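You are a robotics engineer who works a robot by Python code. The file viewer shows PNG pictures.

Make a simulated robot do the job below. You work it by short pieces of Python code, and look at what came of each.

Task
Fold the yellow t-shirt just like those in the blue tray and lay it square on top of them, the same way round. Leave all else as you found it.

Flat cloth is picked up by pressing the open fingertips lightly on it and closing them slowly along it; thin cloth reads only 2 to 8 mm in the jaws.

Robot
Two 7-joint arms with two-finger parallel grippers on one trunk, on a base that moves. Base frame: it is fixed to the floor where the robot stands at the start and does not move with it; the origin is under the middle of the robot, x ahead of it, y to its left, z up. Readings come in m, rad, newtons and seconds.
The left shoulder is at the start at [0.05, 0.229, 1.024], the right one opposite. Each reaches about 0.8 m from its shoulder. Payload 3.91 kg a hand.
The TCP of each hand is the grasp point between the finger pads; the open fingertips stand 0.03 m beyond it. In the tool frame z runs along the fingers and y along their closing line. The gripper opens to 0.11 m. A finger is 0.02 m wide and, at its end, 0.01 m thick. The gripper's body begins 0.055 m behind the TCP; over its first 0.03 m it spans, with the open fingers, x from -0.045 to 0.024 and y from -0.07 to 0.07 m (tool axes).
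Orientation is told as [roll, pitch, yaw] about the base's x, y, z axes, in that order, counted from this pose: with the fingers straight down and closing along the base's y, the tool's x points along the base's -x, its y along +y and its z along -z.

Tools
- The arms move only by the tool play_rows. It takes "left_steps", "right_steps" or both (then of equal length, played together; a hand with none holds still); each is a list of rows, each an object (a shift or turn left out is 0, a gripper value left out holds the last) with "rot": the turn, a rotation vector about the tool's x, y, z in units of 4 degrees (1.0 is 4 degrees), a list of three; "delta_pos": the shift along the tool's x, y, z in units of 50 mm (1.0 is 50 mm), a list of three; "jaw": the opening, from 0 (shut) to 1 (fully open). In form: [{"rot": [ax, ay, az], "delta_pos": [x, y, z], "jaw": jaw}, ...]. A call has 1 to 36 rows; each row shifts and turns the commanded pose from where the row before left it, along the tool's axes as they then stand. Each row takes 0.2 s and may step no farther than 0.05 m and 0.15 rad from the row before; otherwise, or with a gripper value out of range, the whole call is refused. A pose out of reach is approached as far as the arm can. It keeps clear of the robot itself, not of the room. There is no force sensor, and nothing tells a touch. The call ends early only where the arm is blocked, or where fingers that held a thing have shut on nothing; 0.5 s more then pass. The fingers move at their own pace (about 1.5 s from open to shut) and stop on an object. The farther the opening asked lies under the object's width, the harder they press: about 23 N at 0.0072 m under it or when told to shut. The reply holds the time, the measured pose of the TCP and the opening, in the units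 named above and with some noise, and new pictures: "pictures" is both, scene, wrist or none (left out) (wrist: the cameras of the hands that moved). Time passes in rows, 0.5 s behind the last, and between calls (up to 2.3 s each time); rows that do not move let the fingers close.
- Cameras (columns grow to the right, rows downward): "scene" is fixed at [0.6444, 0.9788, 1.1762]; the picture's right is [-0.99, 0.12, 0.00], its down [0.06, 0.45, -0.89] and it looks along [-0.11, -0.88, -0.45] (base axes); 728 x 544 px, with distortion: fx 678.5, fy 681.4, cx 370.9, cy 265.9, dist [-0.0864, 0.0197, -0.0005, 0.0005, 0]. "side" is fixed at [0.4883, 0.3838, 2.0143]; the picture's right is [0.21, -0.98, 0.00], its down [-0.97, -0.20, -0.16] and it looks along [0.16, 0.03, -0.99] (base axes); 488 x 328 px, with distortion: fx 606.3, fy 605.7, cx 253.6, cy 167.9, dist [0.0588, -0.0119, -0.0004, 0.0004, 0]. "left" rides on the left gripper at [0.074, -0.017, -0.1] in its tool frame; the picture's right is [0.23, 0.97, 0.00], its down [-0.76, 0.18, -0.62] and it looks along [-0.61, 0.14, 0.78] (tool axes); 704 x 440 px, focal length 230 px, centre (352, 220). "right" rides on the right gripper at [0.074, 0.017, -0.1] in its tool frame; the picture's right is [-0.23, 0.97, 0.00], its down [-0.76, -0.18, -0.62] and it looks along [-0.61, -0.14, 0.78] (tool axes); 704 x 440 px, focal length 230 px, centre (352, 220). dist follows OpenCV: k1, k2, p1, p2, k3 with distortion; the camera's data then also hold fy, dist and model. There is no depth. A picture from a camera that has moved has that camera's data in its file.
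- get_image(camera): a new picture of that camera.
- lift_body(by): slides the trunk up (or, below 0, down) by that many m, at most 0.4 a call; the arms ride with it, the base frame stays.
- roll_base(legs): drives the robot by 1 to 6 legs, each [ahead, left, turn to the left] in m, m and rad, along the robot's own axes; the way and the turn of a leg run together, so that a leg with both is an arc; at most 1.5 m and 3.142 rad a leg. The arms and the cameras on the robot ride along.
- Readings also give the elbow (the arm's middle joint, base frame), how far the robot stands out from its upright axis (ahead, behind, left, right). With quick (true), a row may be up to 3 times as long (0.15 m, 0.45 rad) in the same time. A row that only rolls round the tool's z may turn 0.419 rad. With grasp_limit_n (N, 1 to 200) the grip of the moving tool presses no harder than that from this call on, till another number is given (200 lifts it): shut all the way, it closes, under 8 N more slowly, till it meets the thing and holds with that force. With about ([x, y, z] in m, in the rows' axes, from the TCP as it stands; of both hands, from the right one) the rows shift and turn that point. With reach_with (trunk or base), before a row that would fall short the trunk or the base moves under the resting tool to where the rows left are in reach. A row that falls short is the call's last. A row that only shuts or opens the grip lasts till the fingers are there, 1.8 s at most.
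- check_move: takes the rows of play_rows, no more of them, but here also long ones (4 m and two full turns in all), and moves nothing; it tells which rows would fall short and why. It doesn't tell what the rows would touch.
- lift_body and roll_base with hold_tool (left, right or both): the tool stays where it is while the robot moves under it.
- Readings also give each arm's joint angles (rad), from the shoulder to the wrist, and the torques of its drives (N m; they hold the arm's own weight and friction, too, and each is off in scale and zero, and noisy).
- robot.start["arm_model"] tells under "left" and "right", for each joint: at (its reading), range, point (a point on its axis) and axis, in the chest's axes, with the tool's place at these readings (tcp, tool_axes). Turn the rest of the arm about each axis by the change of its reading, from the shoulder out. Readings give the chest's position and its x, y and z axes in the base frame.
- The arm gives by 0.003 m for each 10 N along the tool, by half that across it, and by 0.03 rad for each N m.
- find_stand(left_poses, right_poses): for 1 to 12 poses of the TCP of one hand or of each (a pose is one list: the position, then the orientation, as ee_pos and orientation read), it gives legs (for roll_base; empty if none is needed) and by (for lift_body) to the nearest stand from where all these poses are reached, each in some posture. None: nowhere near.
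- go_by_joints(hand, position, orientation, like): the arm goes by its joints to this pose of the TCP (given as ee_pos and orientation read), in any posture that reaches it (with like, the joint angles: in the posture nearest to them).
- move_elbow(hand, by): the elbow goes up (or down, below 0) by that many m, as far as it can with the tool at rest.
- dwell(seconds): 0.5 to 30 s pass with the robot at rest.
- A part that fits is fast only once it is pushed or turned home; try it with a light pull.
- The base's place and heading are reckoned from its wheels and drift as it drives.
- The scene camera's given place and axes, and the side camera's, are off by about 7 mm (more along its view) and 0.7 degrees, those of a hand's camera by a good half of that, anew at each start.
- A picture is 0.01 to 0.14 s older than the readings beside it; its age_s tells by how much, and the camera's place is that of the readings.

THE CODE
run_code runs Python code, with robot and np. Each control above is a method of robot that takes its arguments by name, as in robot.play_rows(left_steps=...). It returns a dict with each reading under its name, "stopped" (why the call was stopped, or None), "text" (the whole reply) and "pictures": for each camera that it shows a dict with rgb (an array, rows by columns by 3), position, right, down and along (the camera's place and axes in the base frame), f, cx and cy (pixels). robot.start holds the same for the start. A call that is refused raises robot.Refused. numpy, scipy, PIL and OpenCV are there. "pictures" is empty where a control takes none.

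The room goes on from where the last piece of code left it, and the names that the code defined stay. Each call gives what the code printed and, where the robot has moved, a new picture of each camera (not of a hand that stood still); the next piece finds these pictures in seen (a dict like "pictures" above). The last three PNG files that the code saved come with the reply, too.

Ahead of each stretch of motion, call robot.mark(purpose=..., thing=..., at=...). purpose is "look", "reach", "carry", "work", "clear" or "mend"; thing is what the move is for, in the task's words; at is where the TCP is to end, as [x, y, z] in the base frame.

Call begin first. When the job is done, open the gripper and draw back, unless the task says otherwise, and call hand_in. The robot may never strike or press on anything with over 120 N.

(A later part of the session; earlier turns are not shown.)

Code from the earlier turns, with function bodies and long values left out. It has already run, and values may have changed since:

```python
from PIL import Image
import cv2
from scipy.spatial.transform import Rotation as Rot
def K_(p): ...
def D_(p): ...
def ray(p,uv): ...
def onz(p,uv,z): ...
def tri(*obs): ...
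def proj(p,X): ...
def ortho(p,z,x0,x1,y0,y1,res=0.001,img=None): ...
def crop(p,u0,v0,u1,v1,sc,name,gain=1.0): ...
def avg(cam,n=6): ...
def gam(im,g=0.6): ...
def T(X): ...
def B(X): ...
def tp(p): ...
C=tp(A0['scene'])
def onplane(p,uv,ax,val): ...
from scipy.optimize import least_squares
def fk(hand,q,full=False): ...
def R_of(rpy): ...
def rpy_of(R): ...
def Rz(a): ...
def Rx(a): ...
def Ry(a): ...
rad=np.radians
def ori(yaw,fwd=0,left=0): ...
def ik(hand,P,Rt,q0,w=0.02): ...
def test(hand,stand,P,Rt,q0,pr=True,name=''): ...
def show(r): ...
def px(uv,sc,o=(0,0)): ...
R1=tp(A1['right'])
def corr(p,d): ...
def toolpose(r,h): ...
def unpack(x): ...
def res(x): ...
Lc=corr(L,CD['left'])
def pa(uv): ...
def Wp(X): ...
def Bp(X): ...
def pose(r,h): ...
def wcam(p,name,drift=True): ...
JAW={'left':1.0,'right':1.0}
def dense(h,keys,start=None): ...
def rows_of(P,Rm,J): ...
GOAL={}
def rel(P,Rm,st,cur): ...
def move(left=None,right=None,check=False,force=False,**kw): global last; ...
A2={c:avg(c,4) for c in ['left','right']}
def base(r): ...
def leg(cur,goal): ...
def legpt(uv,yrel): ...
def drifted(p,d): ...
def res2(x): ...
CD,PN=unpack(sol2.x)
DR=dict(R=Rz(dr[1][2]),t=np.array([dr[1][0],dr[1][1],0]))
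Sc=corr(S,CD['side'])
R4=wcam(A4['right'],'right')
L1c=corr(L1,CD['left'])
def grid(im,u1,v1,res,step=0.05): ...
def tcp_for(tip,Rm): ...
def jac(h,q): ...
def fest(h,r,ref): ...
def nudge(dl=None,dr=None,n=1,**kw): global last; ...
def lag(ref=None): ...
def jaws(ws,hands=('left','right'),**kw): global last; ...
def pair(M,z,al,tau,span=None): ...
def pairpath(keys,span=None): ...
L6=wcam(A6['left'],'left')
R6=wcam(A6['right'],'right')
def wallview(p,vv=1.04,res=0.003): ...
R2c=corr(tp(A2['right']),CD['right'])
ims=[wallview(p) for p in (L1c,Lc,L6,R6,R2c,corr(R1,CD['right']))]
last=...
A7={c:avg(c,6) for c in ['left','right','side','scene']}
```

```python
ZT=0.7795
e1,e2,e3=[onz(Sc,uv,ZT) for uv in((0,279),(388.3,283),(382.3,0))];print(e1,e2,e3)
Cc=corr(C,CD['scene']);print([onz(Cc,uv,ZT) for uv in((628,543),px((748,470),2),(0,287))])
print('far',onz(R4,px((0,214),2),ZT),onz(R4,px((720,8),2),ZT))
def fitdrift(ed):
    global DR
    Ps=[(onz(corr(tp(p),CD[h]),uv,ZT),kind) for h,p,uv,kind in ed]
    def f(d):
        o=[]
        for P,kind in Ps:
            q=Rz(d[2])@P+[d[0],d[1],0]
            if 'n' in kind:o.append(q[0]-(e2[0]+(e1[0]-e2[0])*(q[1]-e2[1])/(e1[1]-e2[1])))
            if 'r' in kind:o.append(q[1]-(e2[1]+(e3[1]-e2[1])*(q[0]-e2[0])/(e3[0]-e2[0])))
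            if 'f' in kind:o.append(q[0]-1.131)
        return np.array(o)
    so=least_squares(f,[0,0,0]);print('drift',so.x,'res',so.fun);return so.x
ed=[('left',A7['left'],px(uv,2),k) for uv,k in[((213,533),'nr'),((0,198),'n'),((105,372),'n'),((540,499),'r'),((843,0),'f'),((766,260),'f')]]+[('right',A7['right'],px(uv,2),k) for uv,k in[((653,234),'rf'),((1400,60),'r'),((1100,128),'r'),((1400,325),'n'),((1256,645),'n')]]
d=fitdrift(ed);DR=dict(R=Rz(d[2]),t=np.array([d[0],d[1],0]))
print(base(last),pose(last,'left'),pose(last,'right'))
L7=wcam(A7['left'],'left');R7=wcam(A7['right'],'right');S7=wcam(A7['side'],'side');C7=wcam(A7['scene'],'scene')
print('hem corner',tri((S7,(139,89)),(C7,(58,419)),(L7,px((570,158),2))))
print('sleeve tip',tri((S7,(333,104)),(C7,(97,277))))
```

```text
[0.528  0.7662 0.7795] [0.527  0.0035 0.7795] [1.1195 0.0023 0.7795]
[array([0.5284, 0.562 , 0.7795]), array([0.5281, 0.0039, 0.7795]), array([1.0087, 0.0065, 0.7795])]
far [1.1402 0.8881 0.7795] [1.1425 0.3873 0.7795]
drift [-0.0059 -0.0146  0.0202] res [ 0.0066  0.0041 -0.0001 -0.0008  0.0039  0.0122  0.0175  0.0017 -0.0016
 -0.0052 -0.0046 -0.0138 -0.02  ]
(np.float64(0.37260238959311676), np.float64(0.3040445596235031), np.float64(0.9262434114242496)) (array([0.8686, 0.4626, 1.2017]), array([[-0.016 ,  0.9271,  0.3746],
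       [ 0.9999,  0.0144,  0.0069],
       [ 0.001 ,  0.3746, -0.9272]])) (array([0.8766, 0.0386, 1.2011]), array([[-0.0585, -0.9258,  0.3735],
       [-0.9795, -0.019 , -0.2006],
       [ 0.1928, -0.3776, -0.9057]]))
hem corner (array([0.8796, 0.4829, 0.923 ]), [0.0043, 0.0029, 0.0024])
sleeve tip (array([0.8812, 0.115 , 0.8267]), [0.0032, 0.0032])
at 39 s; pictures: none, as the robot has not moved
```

```python
def fitdrift(ed):
    Ps=[(onz(corr(tp(p),CD[h]),uv,ZT),kind) for h,p,uv,kind in ed]
    def f(d):
        o=[]
        for P,kind in Ps:
            q=Rz(d[2])@P+[d[0],d[1],0]
            if 'n' in kind:o.append(q[0]-0.528)
            if 'r' in kind:o.append(q[1]-0.004)
            if 'f' in kind:o.append(q[0]-1.144)
        return np.array(o)
    so=least_squares(f,[0,0,0]);print('drift',so.x,'res',so.fun);return so.x
d=fitdrift(ed);DR=dict(R=Rz(d[2]),t=np.array([d[0],d[1],0]))
for h in('left','right'): GOAL[h]=pose(last,h)
tl=GOAL['left'][0]+0.03*GOAL['left'][1][:,2];tr=GOAL['right'][0]+0.03*GOAL['right'][1][:,2];M0=(tl+tr)/2
al0=np.degrees(np.arctan2((tr-tl)[1],(tr-tl)[0]));print(base(last),tl,tr,al0,np.linalg.norm(tr-tl))
MV=0.342
lay=[(0,M0[0],M0[1],M0[2],al0,22),(4,0.965,0.30,1.176,-89.6,25),(8,1.045,MV,1.165,-90,29),(10,1.055,MV,1.148,-90,30),(12,1.04,MV,1.128,-90,31),(15,0.985,MV,1.092,-90,33),(20,0.885,MV,1.005,-90,37),(25,0.785,MV,0.905,-90,41),(29,0.715,MV,0.83,-90,43),(32,0.68,MV,0.797,-90,43)]
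pL,pR=pairpath(lay)
robot.mark(purpose='work',thing='yellow t-shirt',at=Bp(pL[0][-1]).tolist())
move(pL,pR)
```

```text
drift [-0.0012 -0.0121  0.0181] res [ 0.0103  0.0051  0.0048  0.0036  0.0034  0.0052  0.01    0.0003 -0.0099
 -0.0043 -0.0044 -0.0095 -0.0145]
(np.float64(0.37794588227072917), np.float64(0.3058351834329264), np.float64(0.8089481767448313)) [0.8855 0.4636 1.1739] [0.8926 0.0333 1.1739] -89.05346162592541 0.4303038418297184
left at [0.66   0.558  0.8192] err [ 0.0005 -0.      0.0003] rot [-0.003  0.004  0.002] w 0.0043 q [ 0.55  1.21 -1.71  2.36 -0.36 -1.18  0.18] elb [0.48 0.82 1.09]
right at [0.659  0.1325 0.8193] err [-0.001   0.0003  0.0008] rot [ 0.005  0.002 -0.   ] w 0.0053 q [ 1.02  0.64 -2.23  2.31 -0.03 -1.82  0.54] elb [ 0.64 -0.09  1.06]
t 45.3 stopped None chest z 1.204
at 45 s; pictures: scene, right, left, side
```

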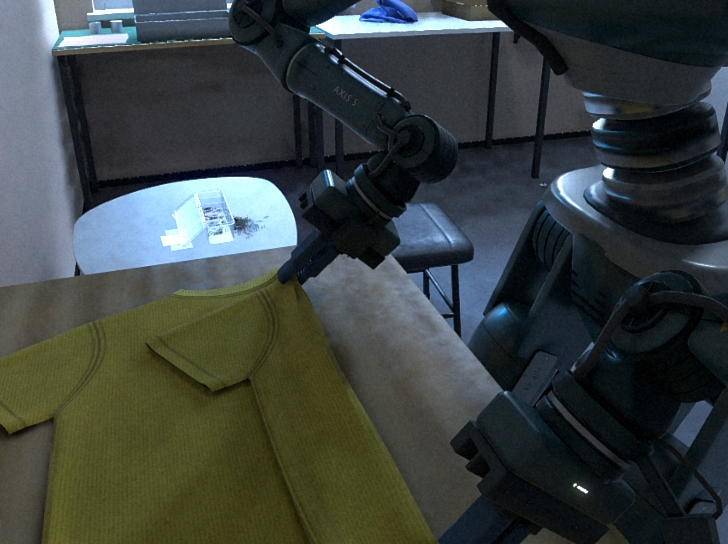

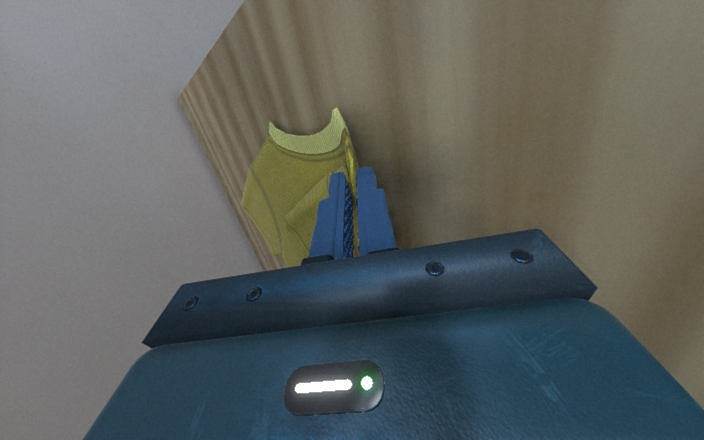

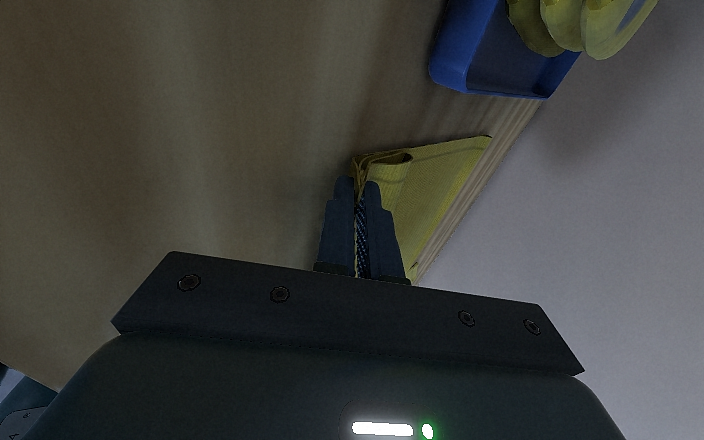

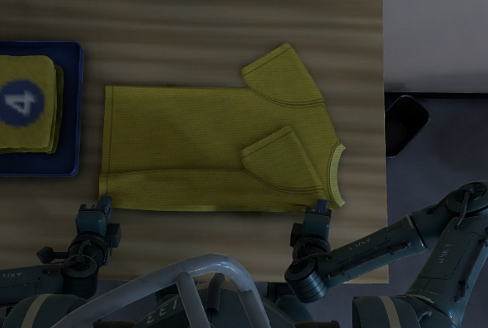

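```python
def move(left=None,right=None,check=False,force=False,**kw):
    global last
    a={};D={}
    for h,k in(('left',left),('right',right)):
        if k is not None: D[h]=dense(h,k,GOAL[h]) if isinstance(k,list) else k;a[h+'_steps']=rows_of(*D[h])
    c=robot.check_move(**a)
    bad='every row is in reach' not in c['text']
    if check or (bad and not force):
        print('CHECK:',c['text'])
        if not check: raise RuntimeError('not played')
        return None
    r=robot.play_rows(**a,**kw);last=r
    for h in D:
        JAW[h]=D[h][2][-1];GOAL[h]=(D[h][0][-1],D[h][1][-1]);p,R=pose(r,h)
        print(h,'at',p,'err',p-D[h][0][-1],'rot',Rot.from_matrix(R@D[h][1][-1].T).as_rotvec().round(3),'w',r[h+'_gripper_width'],'q',np.round(r[h+'_joint angles'],2),'elb',Wp(r[h+'_elbow']).round(2))
    print('t',r['time_s'],'stopped',r['stopped'],'chest z',r['chest position'][2])
    if r['stopped']:
        for h in GOAL: GOAL[h]=pose(r,h)
    return None
K={}
for h in('left','right'):
    p,Rm=GOAL[h];z=Rm[:,2];up=Rm[:,1]*np.sign(Rm[2,1])
    K[h]=[(1,p+0.001*up,Rm,0.014),(3,p+0.003*up,Rm,0.02),(7,p+0.002*up-0.04*z,Rm,0.024),(10,p-0.045*z+[0.002,0,0.05],Ry(rad(10))@Rm,0.04)]
robot.mark(purpose='clear',thing='yellow t-shirt',at=Bp(K['left'][-1][1]).tolist())
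move(K['left'],K['right'])
A8={c:avg(c,5) for c in ['side','scene','left','right']};r8=last
def top(p,z=0.786,u0=0.52,u1=1.14,v0=-0.02,v1=0.68,res=0.0006,name='a.png',g=0.6,step=0.05):
    Image.fromarray(grid(gam(ortho(p,z,u0,u1,v0,v1,res,img=p['f32'].astype(np.float32)),g),u1,v1,res,step)).save(name)
top(wcam(A8['side'],'side'))
```

```text
CHECK: left hand would fall short: row 8, 9, 10 (row 8: joint 4 at its end (1 is at the shoulder); short by 0.011 m and 0.035 rad; the last pose is in reach with the trunk moved by -0.35 m; with reach_with the robot looks for a place from which the rows are in reach)
right hand would fall short: row 6, 7, 10 (row 6: the arm would meet the robot's body; short by 0.006 m and 0.0 rad; the last pose is in reach with the trunk moved by 0.05 m; with reach_with the robot looks for a place from which the rows are in reach)
Traceback (most recent call last):
  File "code32", line 26, in <module>
    move(K['left'],K['right'])
    ~~~~^^^^^^^^^^^^^^^^^^^^^^
  File "code32", line 11, in move
    if not check: raise RuntimeError('not played')
                  ^^^^^^^^^^^^^^^^^^^^^^^^^^^^^^^^
RuntimeError: not played
at 46 s; pictures: scene, side
```

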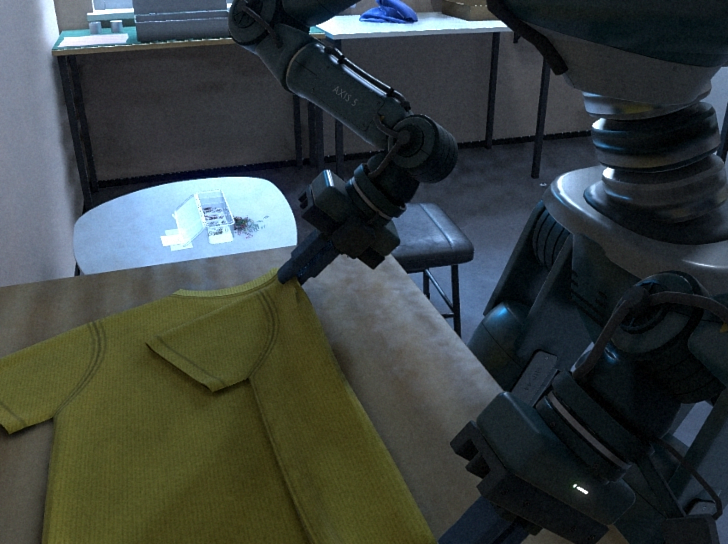

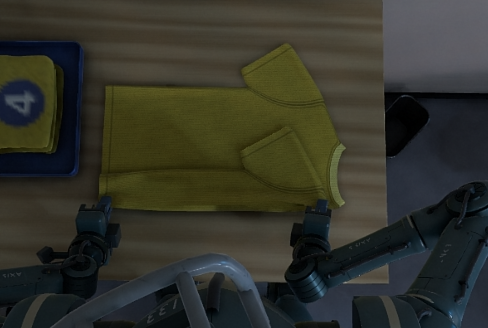

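```python
K={}
for h in('left','right'):
    p,Rm=GOAL[h];z=Rm[:,2];up=Rm[:,1]*np.sign(Rm[2,1]);t=p+0.03*z
    def kk(n,du,dz,da,w): R2_=Ry(rad(da))@Rm;return (n,tcp_for(t+[du,0,dz],R2_),R2_,w)
    K[h]=[(1,p+0.001*up,Rm,0.014),(3,p+0.003*up,Rm,0.02),kk(7,-0.027,0.024,12,0.022),kk(10,-0.012,0.06,24,0.03),kk(13,0.035,0.09,36,0.04)]
robot.mark(purpose='clear',thing='yellow t-shirt',at=Bp(K['left'][-1][1]).tolist())
move(K['left'],K['right'])
A8={c:avg(c,5) for c in ['side','scene','left','right']};r8=last
def top(p,z=0.786,u0=0.52,u1=1.14,v0=-0.02,v1=0.68,res=0.0006,name='a.png',g=0.6,step=0.05):
    Image.fromarray(grid(gam(ortho(p,z,u0,u1,v0,v1,res,img=p['f32'].astype(np.float32)),g),u1,v1,res,step)).save(name)
top(wcam(A8['side'],'side'))
```

```text
CHECK: left hand would fall short: row 8, 9, 10 (row 8: joint 4 at its end (1 is at the shoulder); short by 0.01 m and 0.052 rad; another posture of the arm reaches the last pose; with reach_with the robot looks for a place from which the rows are in reach)
Traceback (most recent call last):
  File "code33", line 8, in <module>
    move(K['left'],K['right'])
    ~~~~^^^^^^^^^^^^^^^^^^^^^^
  File "code32", line 11, in move
    if not check: raise RuntimeError('not played')
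                  ^^^^^^^^^^^^^^^^^^^^^^^^^^^^^^^^
RuntimeError: not played
at 46 s; pictures: scene, side
```

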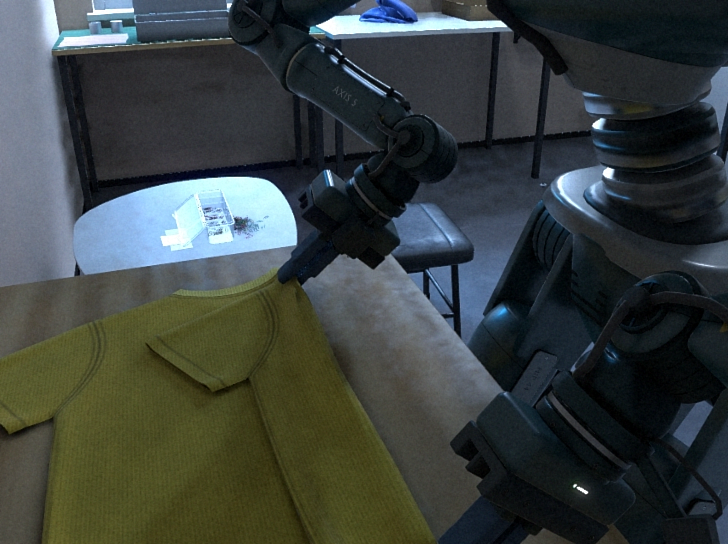

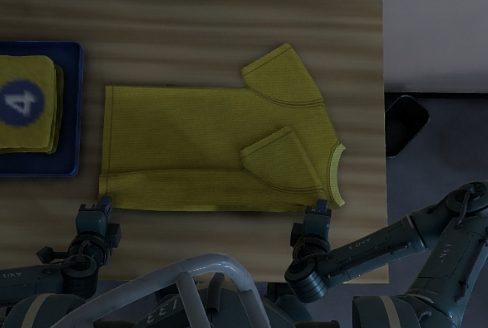

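```python
K={}
for h in('left','right'):
    p,Rm=GOAL[h];z=Rm[:,2];up=Rm[:,1]*np.sign(Rm[2,1]);t=p+0.03*z
    def kk(n,du,dz,da,w): R2_=Ry(rad(da))@Rm;return (n,tcp_for(t+[du,0,dz],R2_),R2_,w)
    K[h]=[(1,p+0.001*up,Rm,0.014),(3,p+0.003*up,Rm,0.02),kk(7,-0.025,0.019,15,0.022),kk(10,-0.016,0.046,32,0.028),kk(13,0.03,0.08,43,0.04)]
robot.mark(purpose='clear',thing='yellow t-shirt',at=Bp(K['left'][-1][1]).tolist())
move(K['left'],K['right'])
A8={c:avg(c,5) for c in ['side','scene','left','right']};r8=last
def top(p,z=0.786,u0=0.52,u1=1.14,v0=-0.02,v1=0.68,res=0.0006,name='a.png',g=0.6,step=0.05):
    Image.fromarray(grid(gam(ortho(p,z,u0,u1,v0,v1,res,img=p['f32'].astype(np.float32)),g),u1,v1,res,step)).save(name)
top(wcam(A8['side'],'side'))
```

```text
left at [0.7116 0.5585 0.9074] err [0.0016 0.0004 0.0004] rot [ 0.004  0.002 -0.   ] w 0.0404 q [ 1.11  1.12 -1.44  2.21  1.24 -1.46 -0.49] elb [0.56 0.81 1.14]
right at [0.7101 0.1323 0.9073] err [0.0001 0.0002 0.001 ] rot [0.003 0.004 0.001] w 0.0399 q [ 1.35  0.78 -1.74  2.19  1.23 -1.61 -0.11] elb [ 0.66 -0.12  1.15]
t 48.6 stopped None chest z 1.2035
at 49 s; pictures: scene, right, left, side, a.png
```

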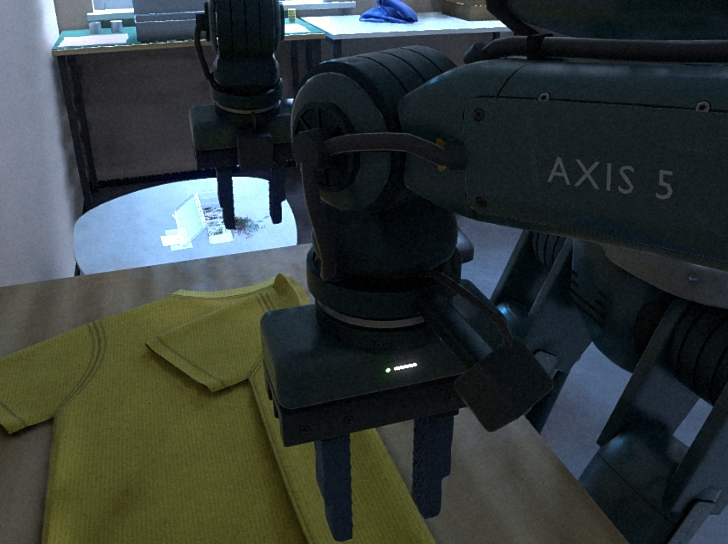

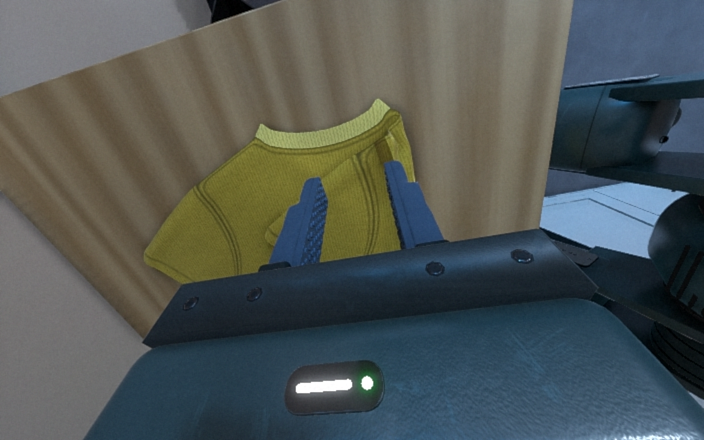

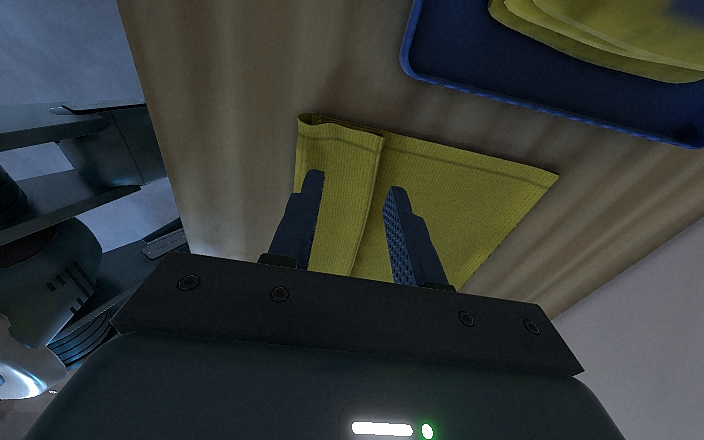

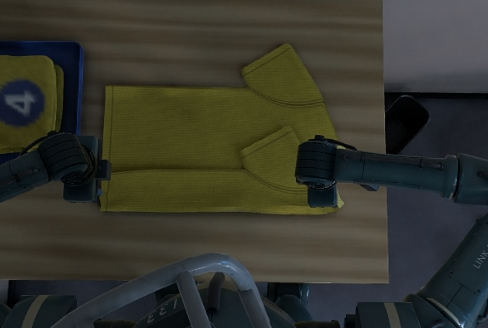

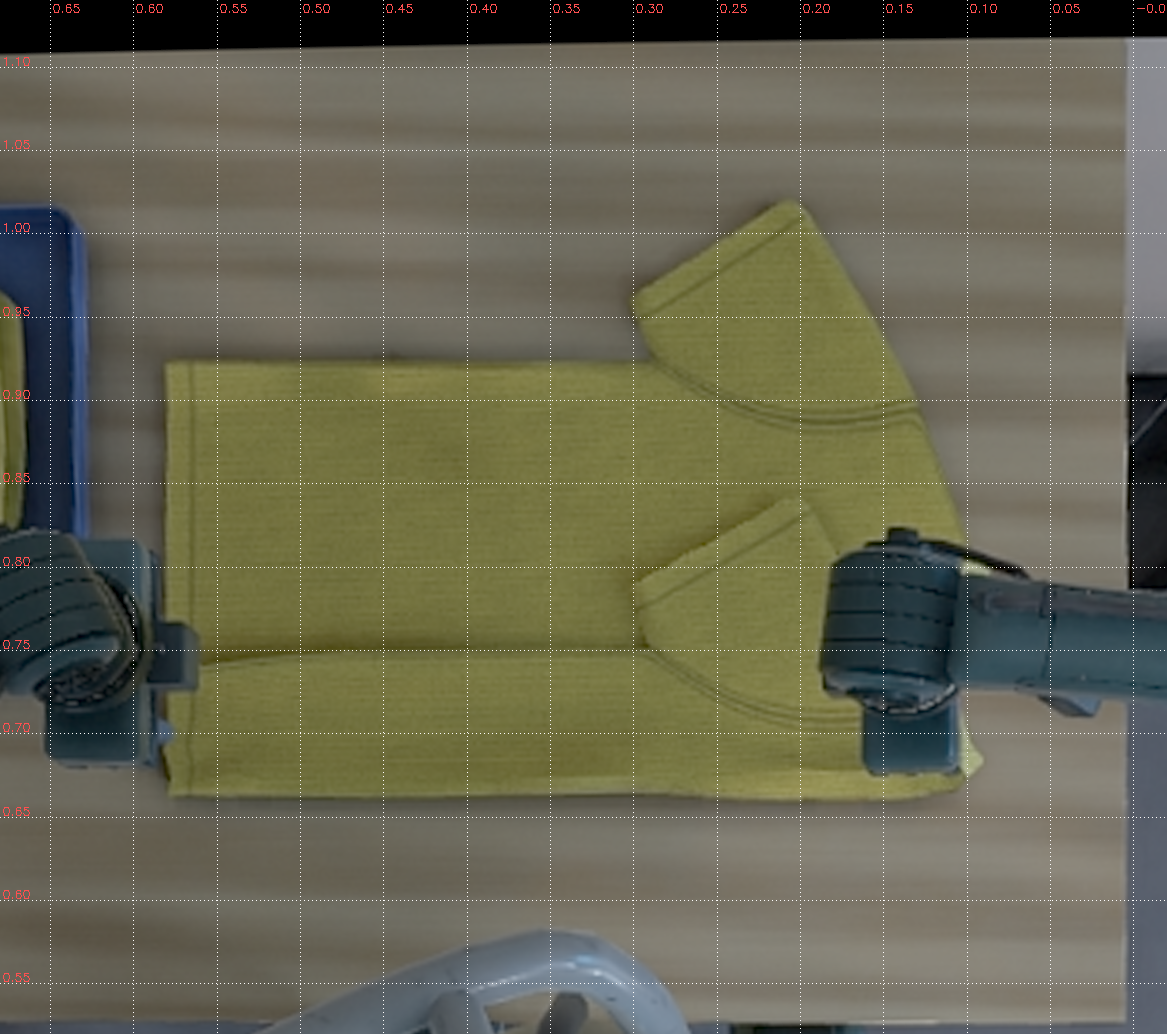

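```python
Image.fromarray(gam(A8['left']['f32'][90:280,270:580],0.55)).resize((310*4,190*4),Image.BICUBIC).save('a.png')
Image.fromarray(gam(A8['right']['f32'][80:300,130:450],0.65)).resize((320*4,220*4),Image.BICUBIC).save('b.png')
Image.fromarray(gam(A8['scene']['f32'][250:410,130:350],0.6)).resize((220*5,160*5),Image.BICUBIC).save('c.png')
```

```text
at 49 s; pictures: a.png, b.png, c.png
```

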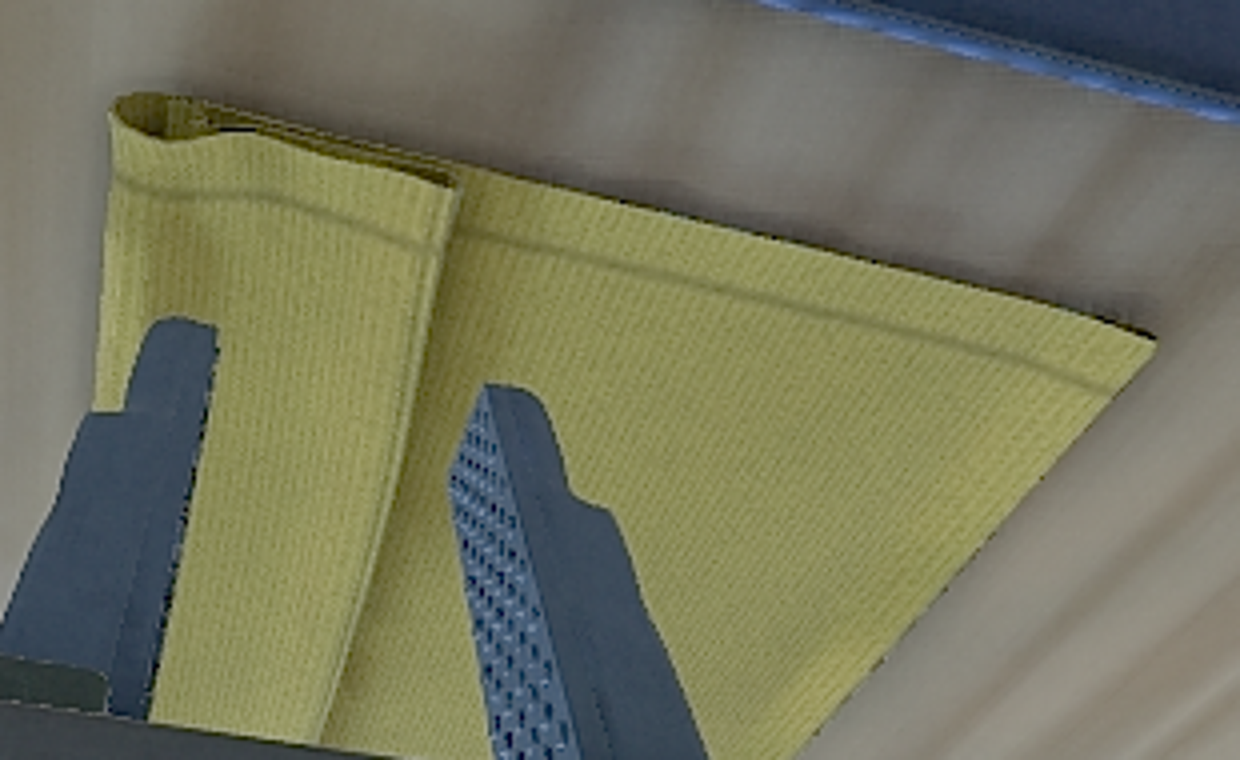

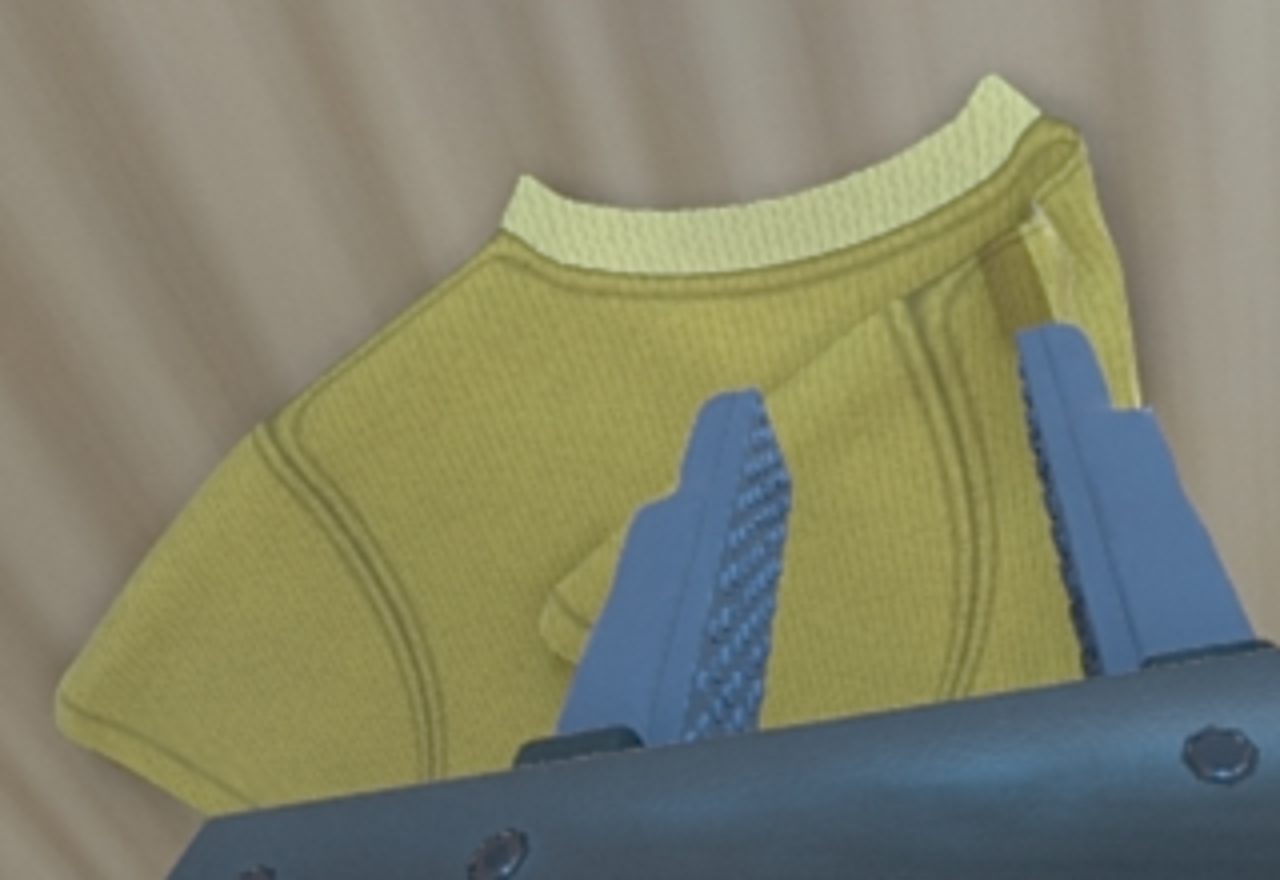

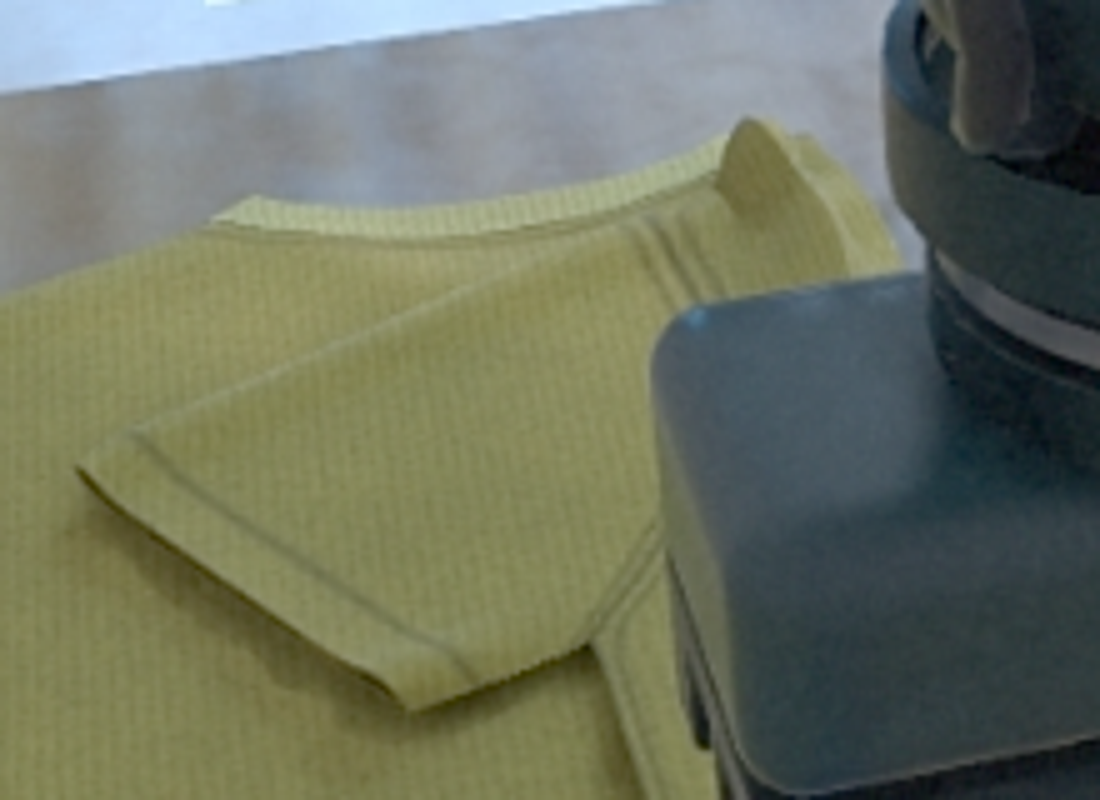

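```python
S8=wcam(A8['side'],'side');C8=wcam(A8['scene'],'scene')
def sideuv(u,v,z=0.786): return proj(S8,(u,v,z))[0]
fe={'hemfar':('left',px((1157,343),4,(270,90)),(0.9235,0.5815),0.784),'slvtip':('right',px((55,708),4,(130,80)),(1.021,0.206),0.785),'collar':('right',px((993,73),4,(130,80)),(0.683,0.090),0.783)}
for k,(h,uv,w,z) in fe.items(): print(k,onz(wcam(A8[h],h),uv,z),onz(S8,sideuv(*w),z))
Ps=[(onz(corr(tp(A8[h]),CD[h]),uv,z),onz(S8,sideuv(*w),z)) for h,uv,w,z in fe.values()]
Ps.append((onz(corr(tp(A8['left']),CD['left']),px((113,100),4,(270,90)),0.785),np.array([0.662,0.579,0.785])))
so=least_squares(lambda d:np.concatenate([(Rz(d[2])@a+[d[0],d[1],0]-b)[:2] for a,b in Ps]),[0,0,0]);print(so.x,so.fun)
def setdrift(d):
    global DR
    old=DR;DR=dict(R=Rz(d[2]),t=np.array([d[0],d[1],0.]))
    for h in GOAL:
        M=DR['R']@old['R'].T;GOAL[h]=(M@(GOAL[h][0]-old['t'])+DR['t'],M@GOAL[h][1])
setdrift(so.x);print(base(last),GOAL)
L8=wcam(A8['left'],'left');R8=wcam(A8['right'],'right')
print('fin',tri((C8,px((752,120),5,(130,250))),(R8,px((1035,215),4,(130,80)))))
print('collar tip far',tri((C8,px((255,196),5,(130,250))),(R8,px((525,175),4,(130,80)))))
print('near sleeve tip',tri((C8,px((77,468),5,(130,250))),(S8,sideuv(0.842,0.2))))
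print('hem loop',[onplane(L8,px(uv,4,(270,90)),1,0.5795) for uv in [(140,93),(110,110),(125,128),(165,142),(240,130),(455,188)]])
```

```text
hemfar [0.9325 0.5746 0.784 ] [0.9241 0.5821 0.784 ]
slvtip [1.0091 0.1944 0.785 ] [1.0214 0.206  0.785 ]
collar [0.6791 0.0823 0.783 ] [0.6833 0.0895 0.783 ]
[ 0.0087 -0.0205  0.0381] [ 0.0064  0.0027 -0.0067  0.0002  0.0037 -0.0021 -0.0033 -0.0008]
(np.float64(0.38154867616577315), np.float64(0.30493365006154044), np.float64(1.9555249591048431)) {'left': (array([0.7084, 0.5638, 0.907 ]), array([[-0.02  ,  0.9998, -0.    ],
       [ 0.9998,  0.02  ,  0.    ],
       [ 0.    , -0.    , -1.    ]])), 'right': (array([0.7169, 0.138 , 0.9063]), array([[ 0.0196, -0.9998,  0.0042],
       [-0.978 , -0.02  , -0.2079],
       [ 0.2079,  0.    , -0.9781]]))}
fin (array([0.6835, 0.1171, 0.8004]), [0.0002, 0.0002])
collar tip far (array([0.7988, 0.0862, 0.784 ]), [0.0014, 0.0014])
near sleeve tip (array([0.8421, 0.2001, 0.7876]), [0.0004, 0.0004])
hem loop [array([0.6635, 0.5795, 0.779 ]), array([0.6602, 0.5795, 0.7975]), array([0.6649, 0.5795, 0.807 ]), array([0.6734, 0.5795, 0.8094]), array([0.6871, 0.5795, 0.7876]), array([0.7373, 0.5795, 0.7892])]
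at 49 s; pictures: none, as the robot has not moved
```

```python
RLv=ori(-90,0);RRv=ori(90,0)
def tk(n,tip,Rm,w=None): return (n,tcp_for(tip,Rm),Rm,w)
kl=[tk(4,(0.695,0.558,0.825),RLv,0.006),tk(6,(0.688,0.558,0.806),RLv,0.0),tk(9,(0.672,0.558,0.796),RLv),tk(12,(0.664,0.558,0.7875),RLv)]
kr=[tk(4,(0.716,0.135,0.815),RRv,0.006),tk(6,(0.706,0.135,0.794),RRv,0.0),tk(9,(0.678,0.135,0.793),RRv),tk(12,(0.661,0.135,0.7865),RRv)]
robot.mark(purpose='work',thing='yellow t-shirt',at=Bp(kl[-1][1]).tolist())
move(kl,kr);lag()
```

```text
left at [0.6652 0.5579 0.8183] err [ 0.0012 -0.0001  0.0008] rot [0.005 0.002 0.003] w 0.0 q [ 0.89  1.1  -1.57  2.19  0.95 -1.29 -0.42] elb [0.54 0.81 1.1 ]
right at [0.6612 0.1356 0.8174] err [0.0002 0.0006 0.0009] rot [ 0.002  0.002 -0.001] w 0.0 q [ 1.09  0.92 -1.84  2.24  0.92 -1.28 -0.08] elb [ 0.62 -0.15  1.11]
t 51.4 stopped None chest z 1.2043
left [0.6652 0.5579 0.8183] lag [ 0.0012 -0.0001  0.0008] rot [0.005 0.002 0.003] w 0.0 F None None
right [0.6612 0.1356 0.8174] lag [0.0002 0.0006 0.0009] rot [ 0.002  0.002 -0.001] w 0.0 F None None
at 51 s; pictures: scene, right, left, side
```

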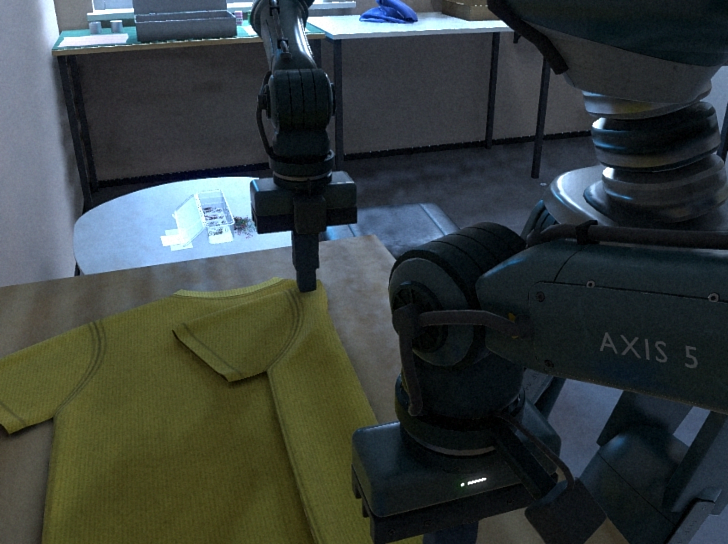

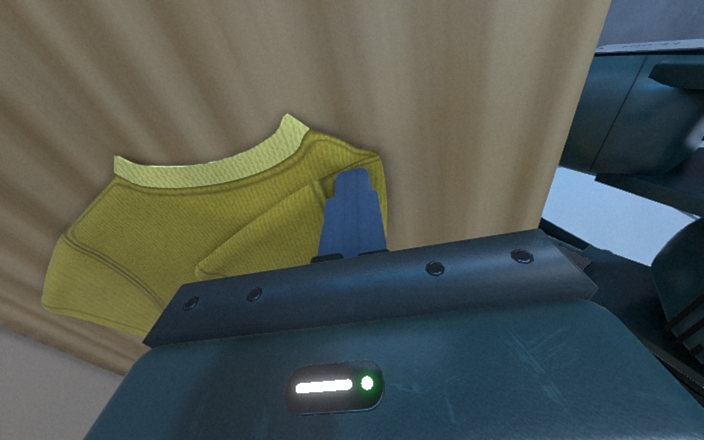

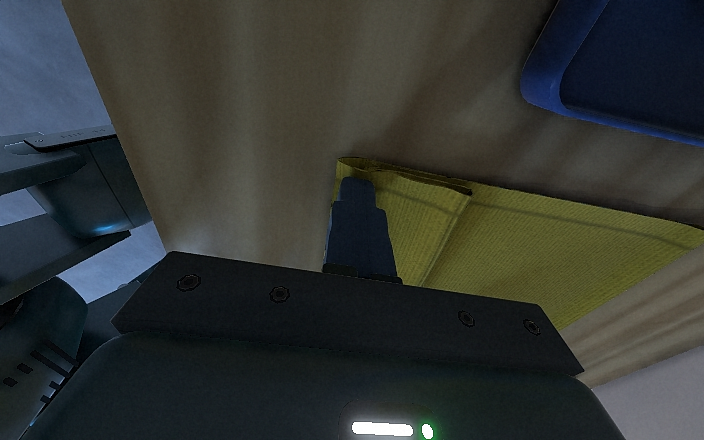

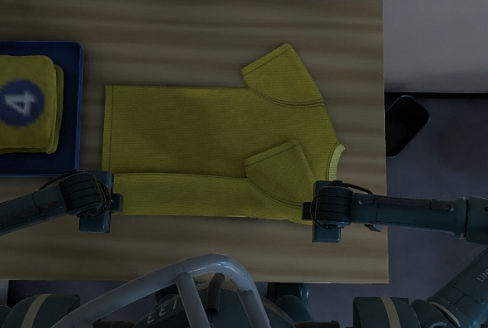

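```python
kl=[tk(2,(0.666,0.558,0.815),RLv,0.0),tk(5,(0.73,0.558,0.885),RLv,0.02),tk(11,(0.90,0.558,0.915),RLv,0.04)]
kr=[tk(2,(0.663,0.135,0.815),RRv,0.0),tk(5,(0.745,0.155,0.885),RRv,0.02),tk(11,(0.97,0.215,0.915),RRv,0.04)]
robot.mark(purpose='reach',thing='yellow t-shirt',at=Bp((0.905,0.558,0.815)).tolist())
move(kl,kr)
def trunk(by):
    global last
    z0=last['chest position'][2];last=robot.lift_body(by=by);print('chest',last['chest position'][2],last['stopped'])
    for h in GOAL: GOAL[h]=pose(last,h)
trunk(-0.07);print(GOAL)
A9={c:avg(c,5) for c in ['side','scene','left','right']};r9=last
top(wcam(A9['side'],'side'))
top(wcam(A9['left'],'left'),0.785,0.62,1.0,0.40,0.64,0.0004,'b.png',step=0.02)
top(wcam(A9['right'],'right'),0.785,0.62,1.08,0.06,0.34,0.0004,'c.png',step=0.02)
```

```text
left at [0.9006 0.5581 0.9458] err [0.0006 0.0001 0.0008] rot [0.002 0.002 0.001] w 0.0402 q [ 1.3   0.7  -1.36  1.44  1.36 -1.57 -0.89] elb [0.66 0.73 1.14]
right at [0.9703 0.2154 0.9459] err [0.0003 0.0004 0.0009] rot [0.002 0.009 0.002] w 0.0404 q [ 1.44  0.28 -1.57  0.99  1.5  -1.48 -0.82] elb [0.74 0.03 1.17]
t 54.1 stopped None chest z 1.204
chest 1.1329 None
{'left': (array([0.9002, 0.5576, 0.8768]), array([[-0.0009,  1.    ,  0.002 ],
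       [ 1.    ,  0.0009,  0.002 ],
       [ 0.002 ,  0.002 , -1.    ]])), 'right': (array([0.9702, 0.2146, 0.8766]), array([[ 0.0003, -1.    , -0.004 ],
       [-1.    , -0.0003,  0.003 ],
       [-0.003 ,  0.004 , -1.    ]]))}
at 56 s; pictures: scene, right, left, side, a.png, b.png, c.png
```

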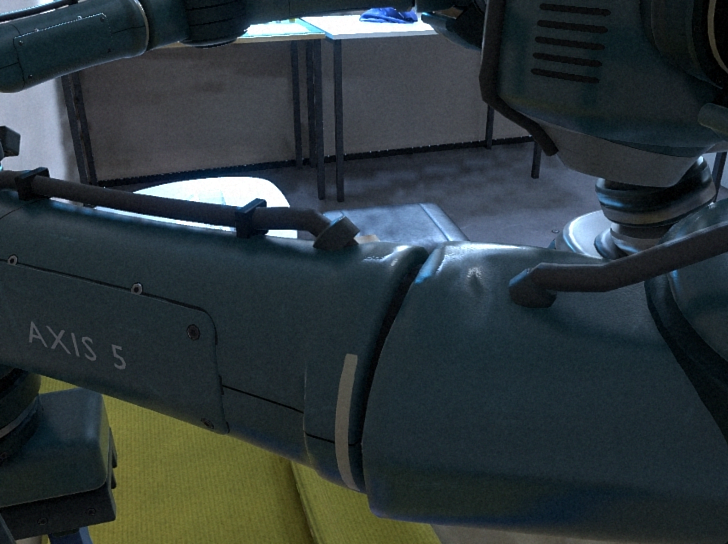

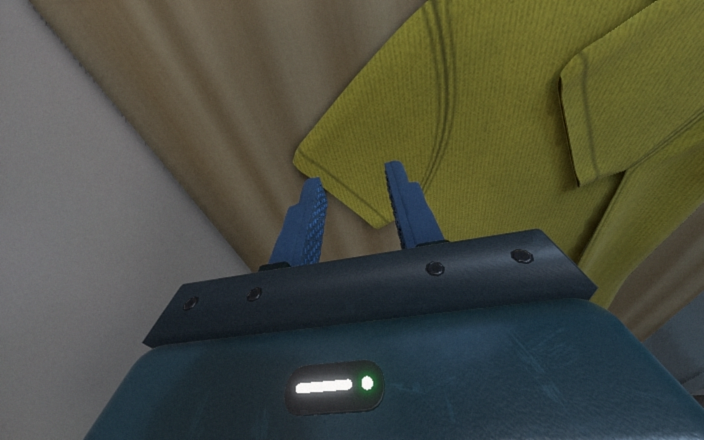

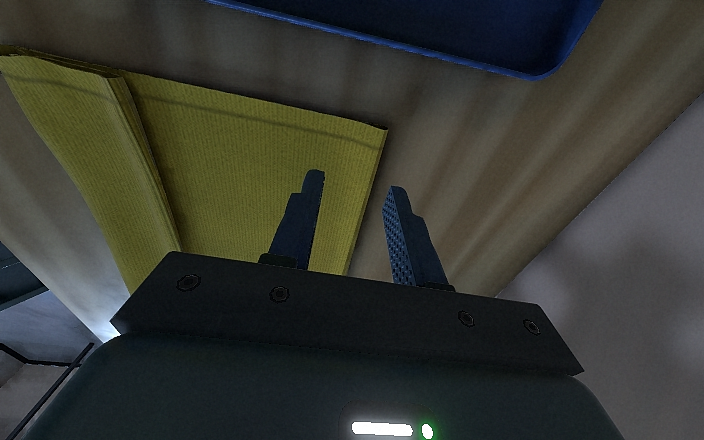

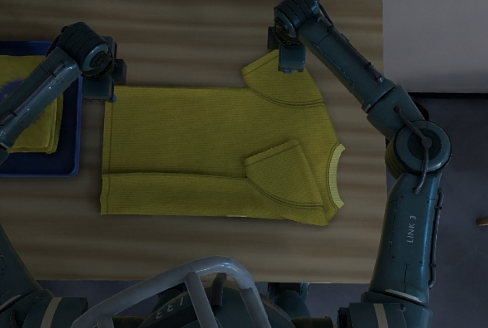

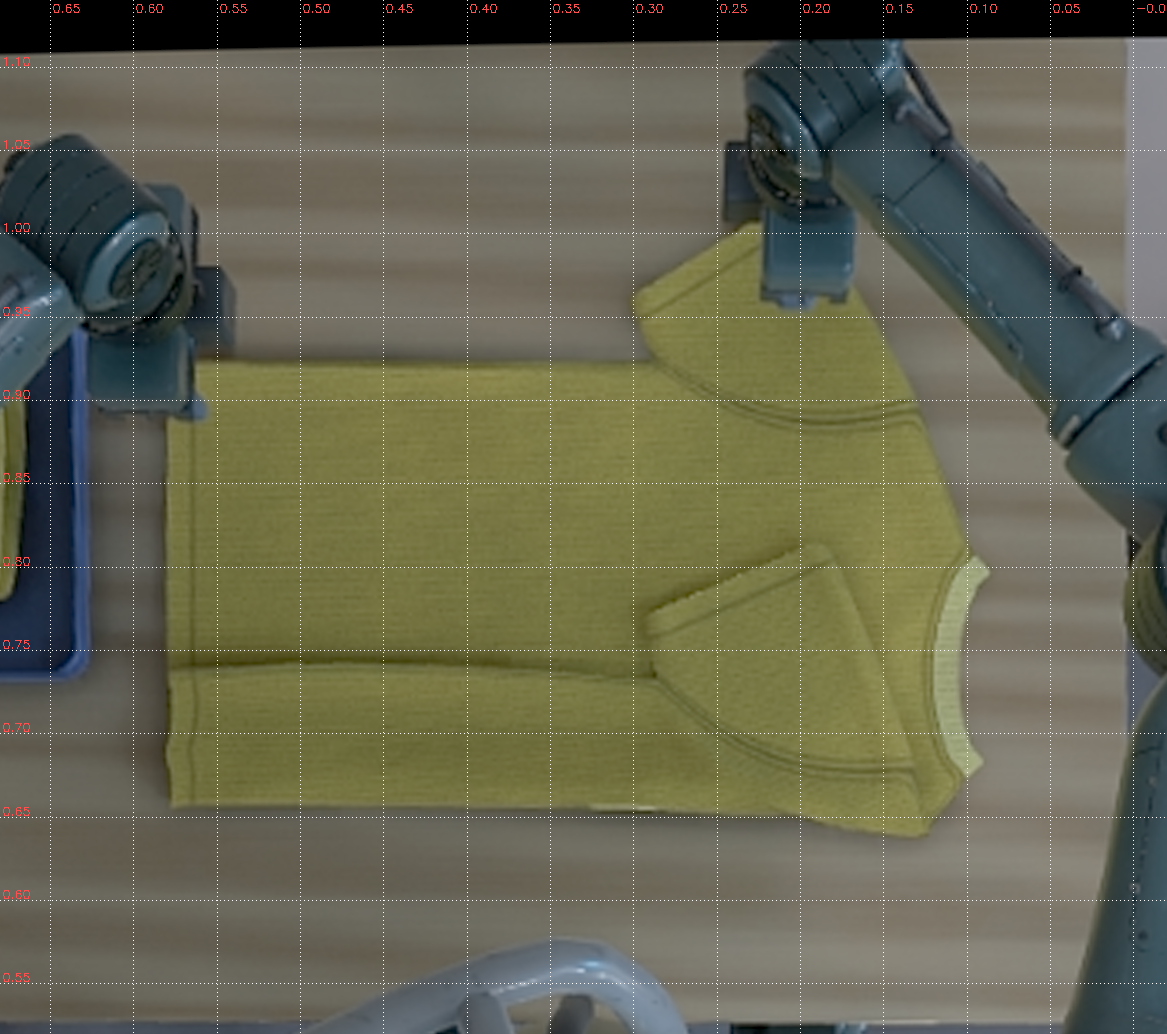

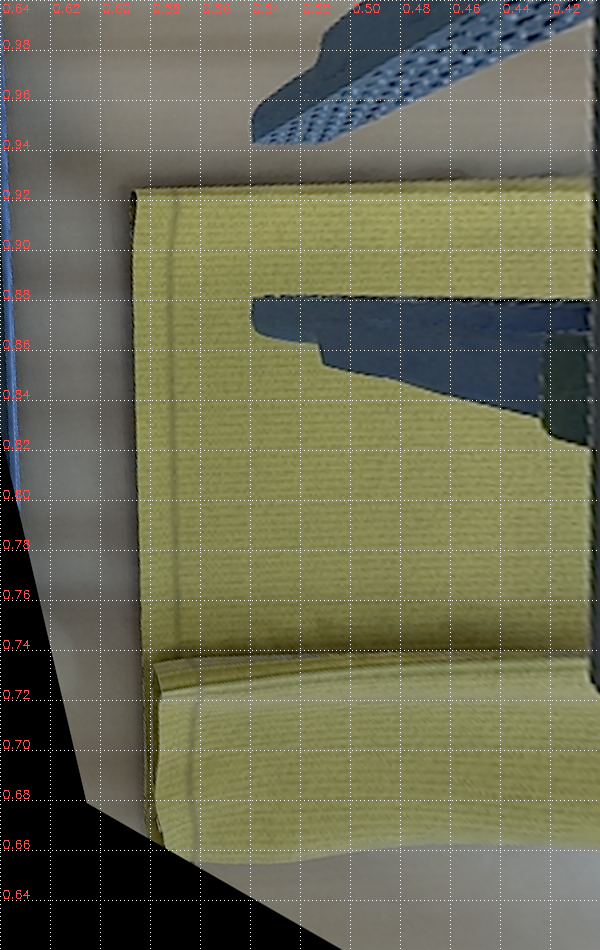

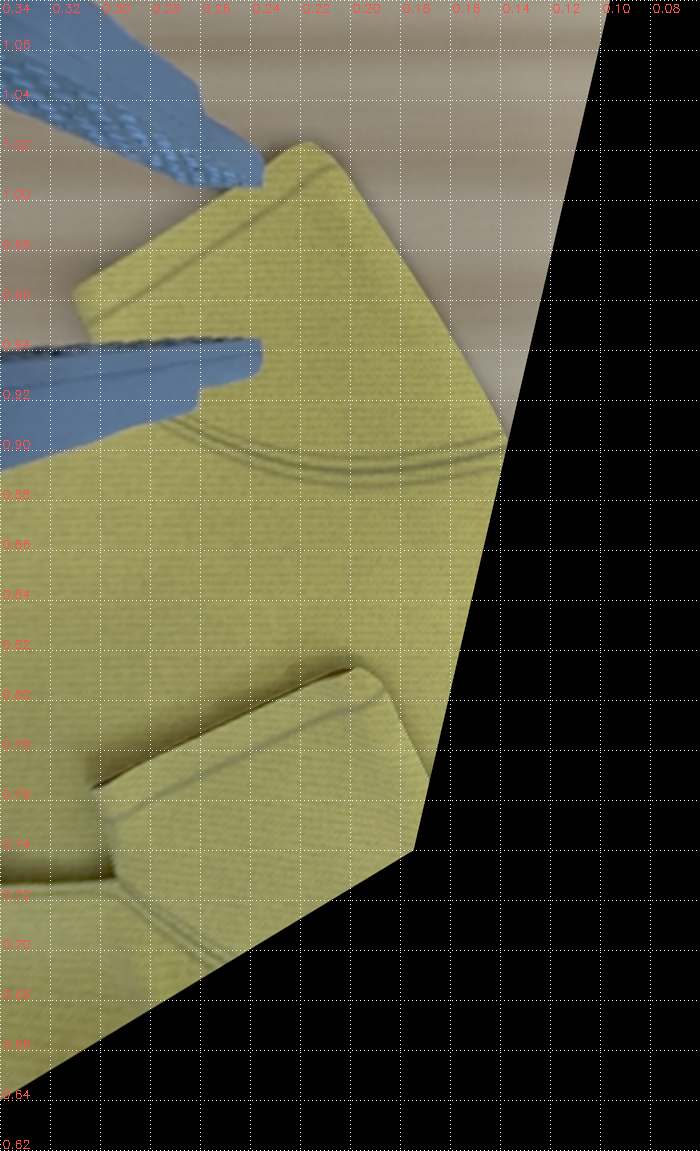

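```python
def unW(X): return DR['R'].T@(np.array(X,float)-DR['t'])
Ps=[(unW((0.924,0.586,0)),np.array([0.923,0.5805,0])),(unW((1.023,0.216,0)),np.array([1.021,0.2065,0])),(unW((0.965,0.312,0)),np.array([0.961,0.300,0])),(unW((0.813,0.198,0)),np.array([0.8145,0.190,0])),
    (onz(corr(tp(A8['right']),CD['right']),px((993,73),4,(130,80)),0.783),np.array([0.6833,0.0895,0])),(onz(corr(tp(A8['left']),CD['left']),px((140,93),4,(270,90)),0.781),np.array([0.665,0.579,0]))]
so=least_squares(lambda d:np.concatenate([(Rz(d[2])@a+[d[0],d[1],0]-b)[:2] for a,b in Ps]),[0,0,0]);print(so.x,so.fun)
oldDR=DR;setdrift(so.x);print(base(last))
print('hem corner',DR['R']@Ps[0][0]+DR['t'],'sleeve tip',DR['R']@Ps[1][0]+DR['t'])
hc=DR['R']@Ps[0][0]+DR['t'];stp=DR['R']@Ps[1][0]+DR['t']
WL,WR=0.032,0.036
gL=np.array([hc[0]-0.004-WL/2,hc[1]-0.022,0.7875]);gR=np.array([stp[0]-0.016-WR/2,stp[1]+0.001,0.7865])
move([tk(3,gL+[0,0,0.012],RLv,WL),tk(5,gL,RLv)],[tk(3,gR+[0,0,0.012],RRv,WR),tk(5,gR,RRv)])
def touch(hands=('left','right'),thr=0.002,step=0.0025,nmax=5):
    ref=last
    for it in range(nmax):
        done={h:(h not in hands) or (pose(last,h)[0]-GOAL[h][0])[2]>thr for h in('left','right')}
        if all(done.values()): break
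        nudge(*[None if done[h] else [0,0,-step] for h in('left','right')]);lag(ref)
touch()
```

```text
[ 0.0027 -0.0147  0.0245] [ 0.0031 -0.0013 -0.0009  0.0014  0.0024  0.0047 -0.0046  0.0028 -0.0009
 -0.0055  0.0009 -0.0022]
(np.float64(0.37991986655425947), np.float64(0.3055853104961504), np.float64(1.1761810961535477))
hem corner [0.9261 0.5792 0.    ] sleeve tip [1.0201 0.2079 0.    ]
left at [0.9066 0.5578 0.8167] err [ 0.0004  0.0005 -0.0008] rot [ 0.002  0.001 -0.003] w 0.0313 q [ 1.21  0.67 -1.4   1.35  1.31 -1.46 -0.92] elb [0.66 0.72 1.05]
right at [0.9864 0.2089 0.8154] err [ 0.0003  0.     -0.0011] rot [ 0.002 -0.001 -0.003] w 0.0358 q [ 1.35  0.17 -1.58  0.75  1.45 -1.38 -0.95] elb [0.73 0.06 1.06]
t 56.9 stopped None chest z 1.133
left [0.9064 0.5577 0.8156] lag [0.0003 0.0004 0.0006] rot [ 0.002  0.001 -0.003] w 0.0313 F [-0.1  0.2  3. ] None
right [0.9863 0.209  0.8135] lag [ 0.0002  0.     -0.0005] rot [ 0.002 -0.003 -0.003] w 0.0358 F [ 2.2  1.  -0.3] None
left [0.9065 0.5578 0.8155] lag [0.0003 0.0005 0.003 ] rot [ 0.002  0.001 -0.003] w 0.0313 F [-0.7  0.7  7.9] None
right [0.9863 0.209  0.8131] lag [0.0002 0.     0.0016] rot [ 0.002 -0.006 -0.004] w 0.0358 F [ 0.2 -0.2  4.2] None
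left [0.9063 0.5577 0.8155] lag [0.0002 0.0005 0.003 ] rot [ 0.002  0.001 -0.003] w 0.0312 F [-0.1  0.5  7.1] None
right [0.9864 0.2091 0.8127] lag [0.0003 0.0001 0.0037] rot [ 0.002 -0.004 -0.004] w 0.0358 F [-0.8 -0.4  9.4] None
at 59 s; pictures: scene, right, left, side
```

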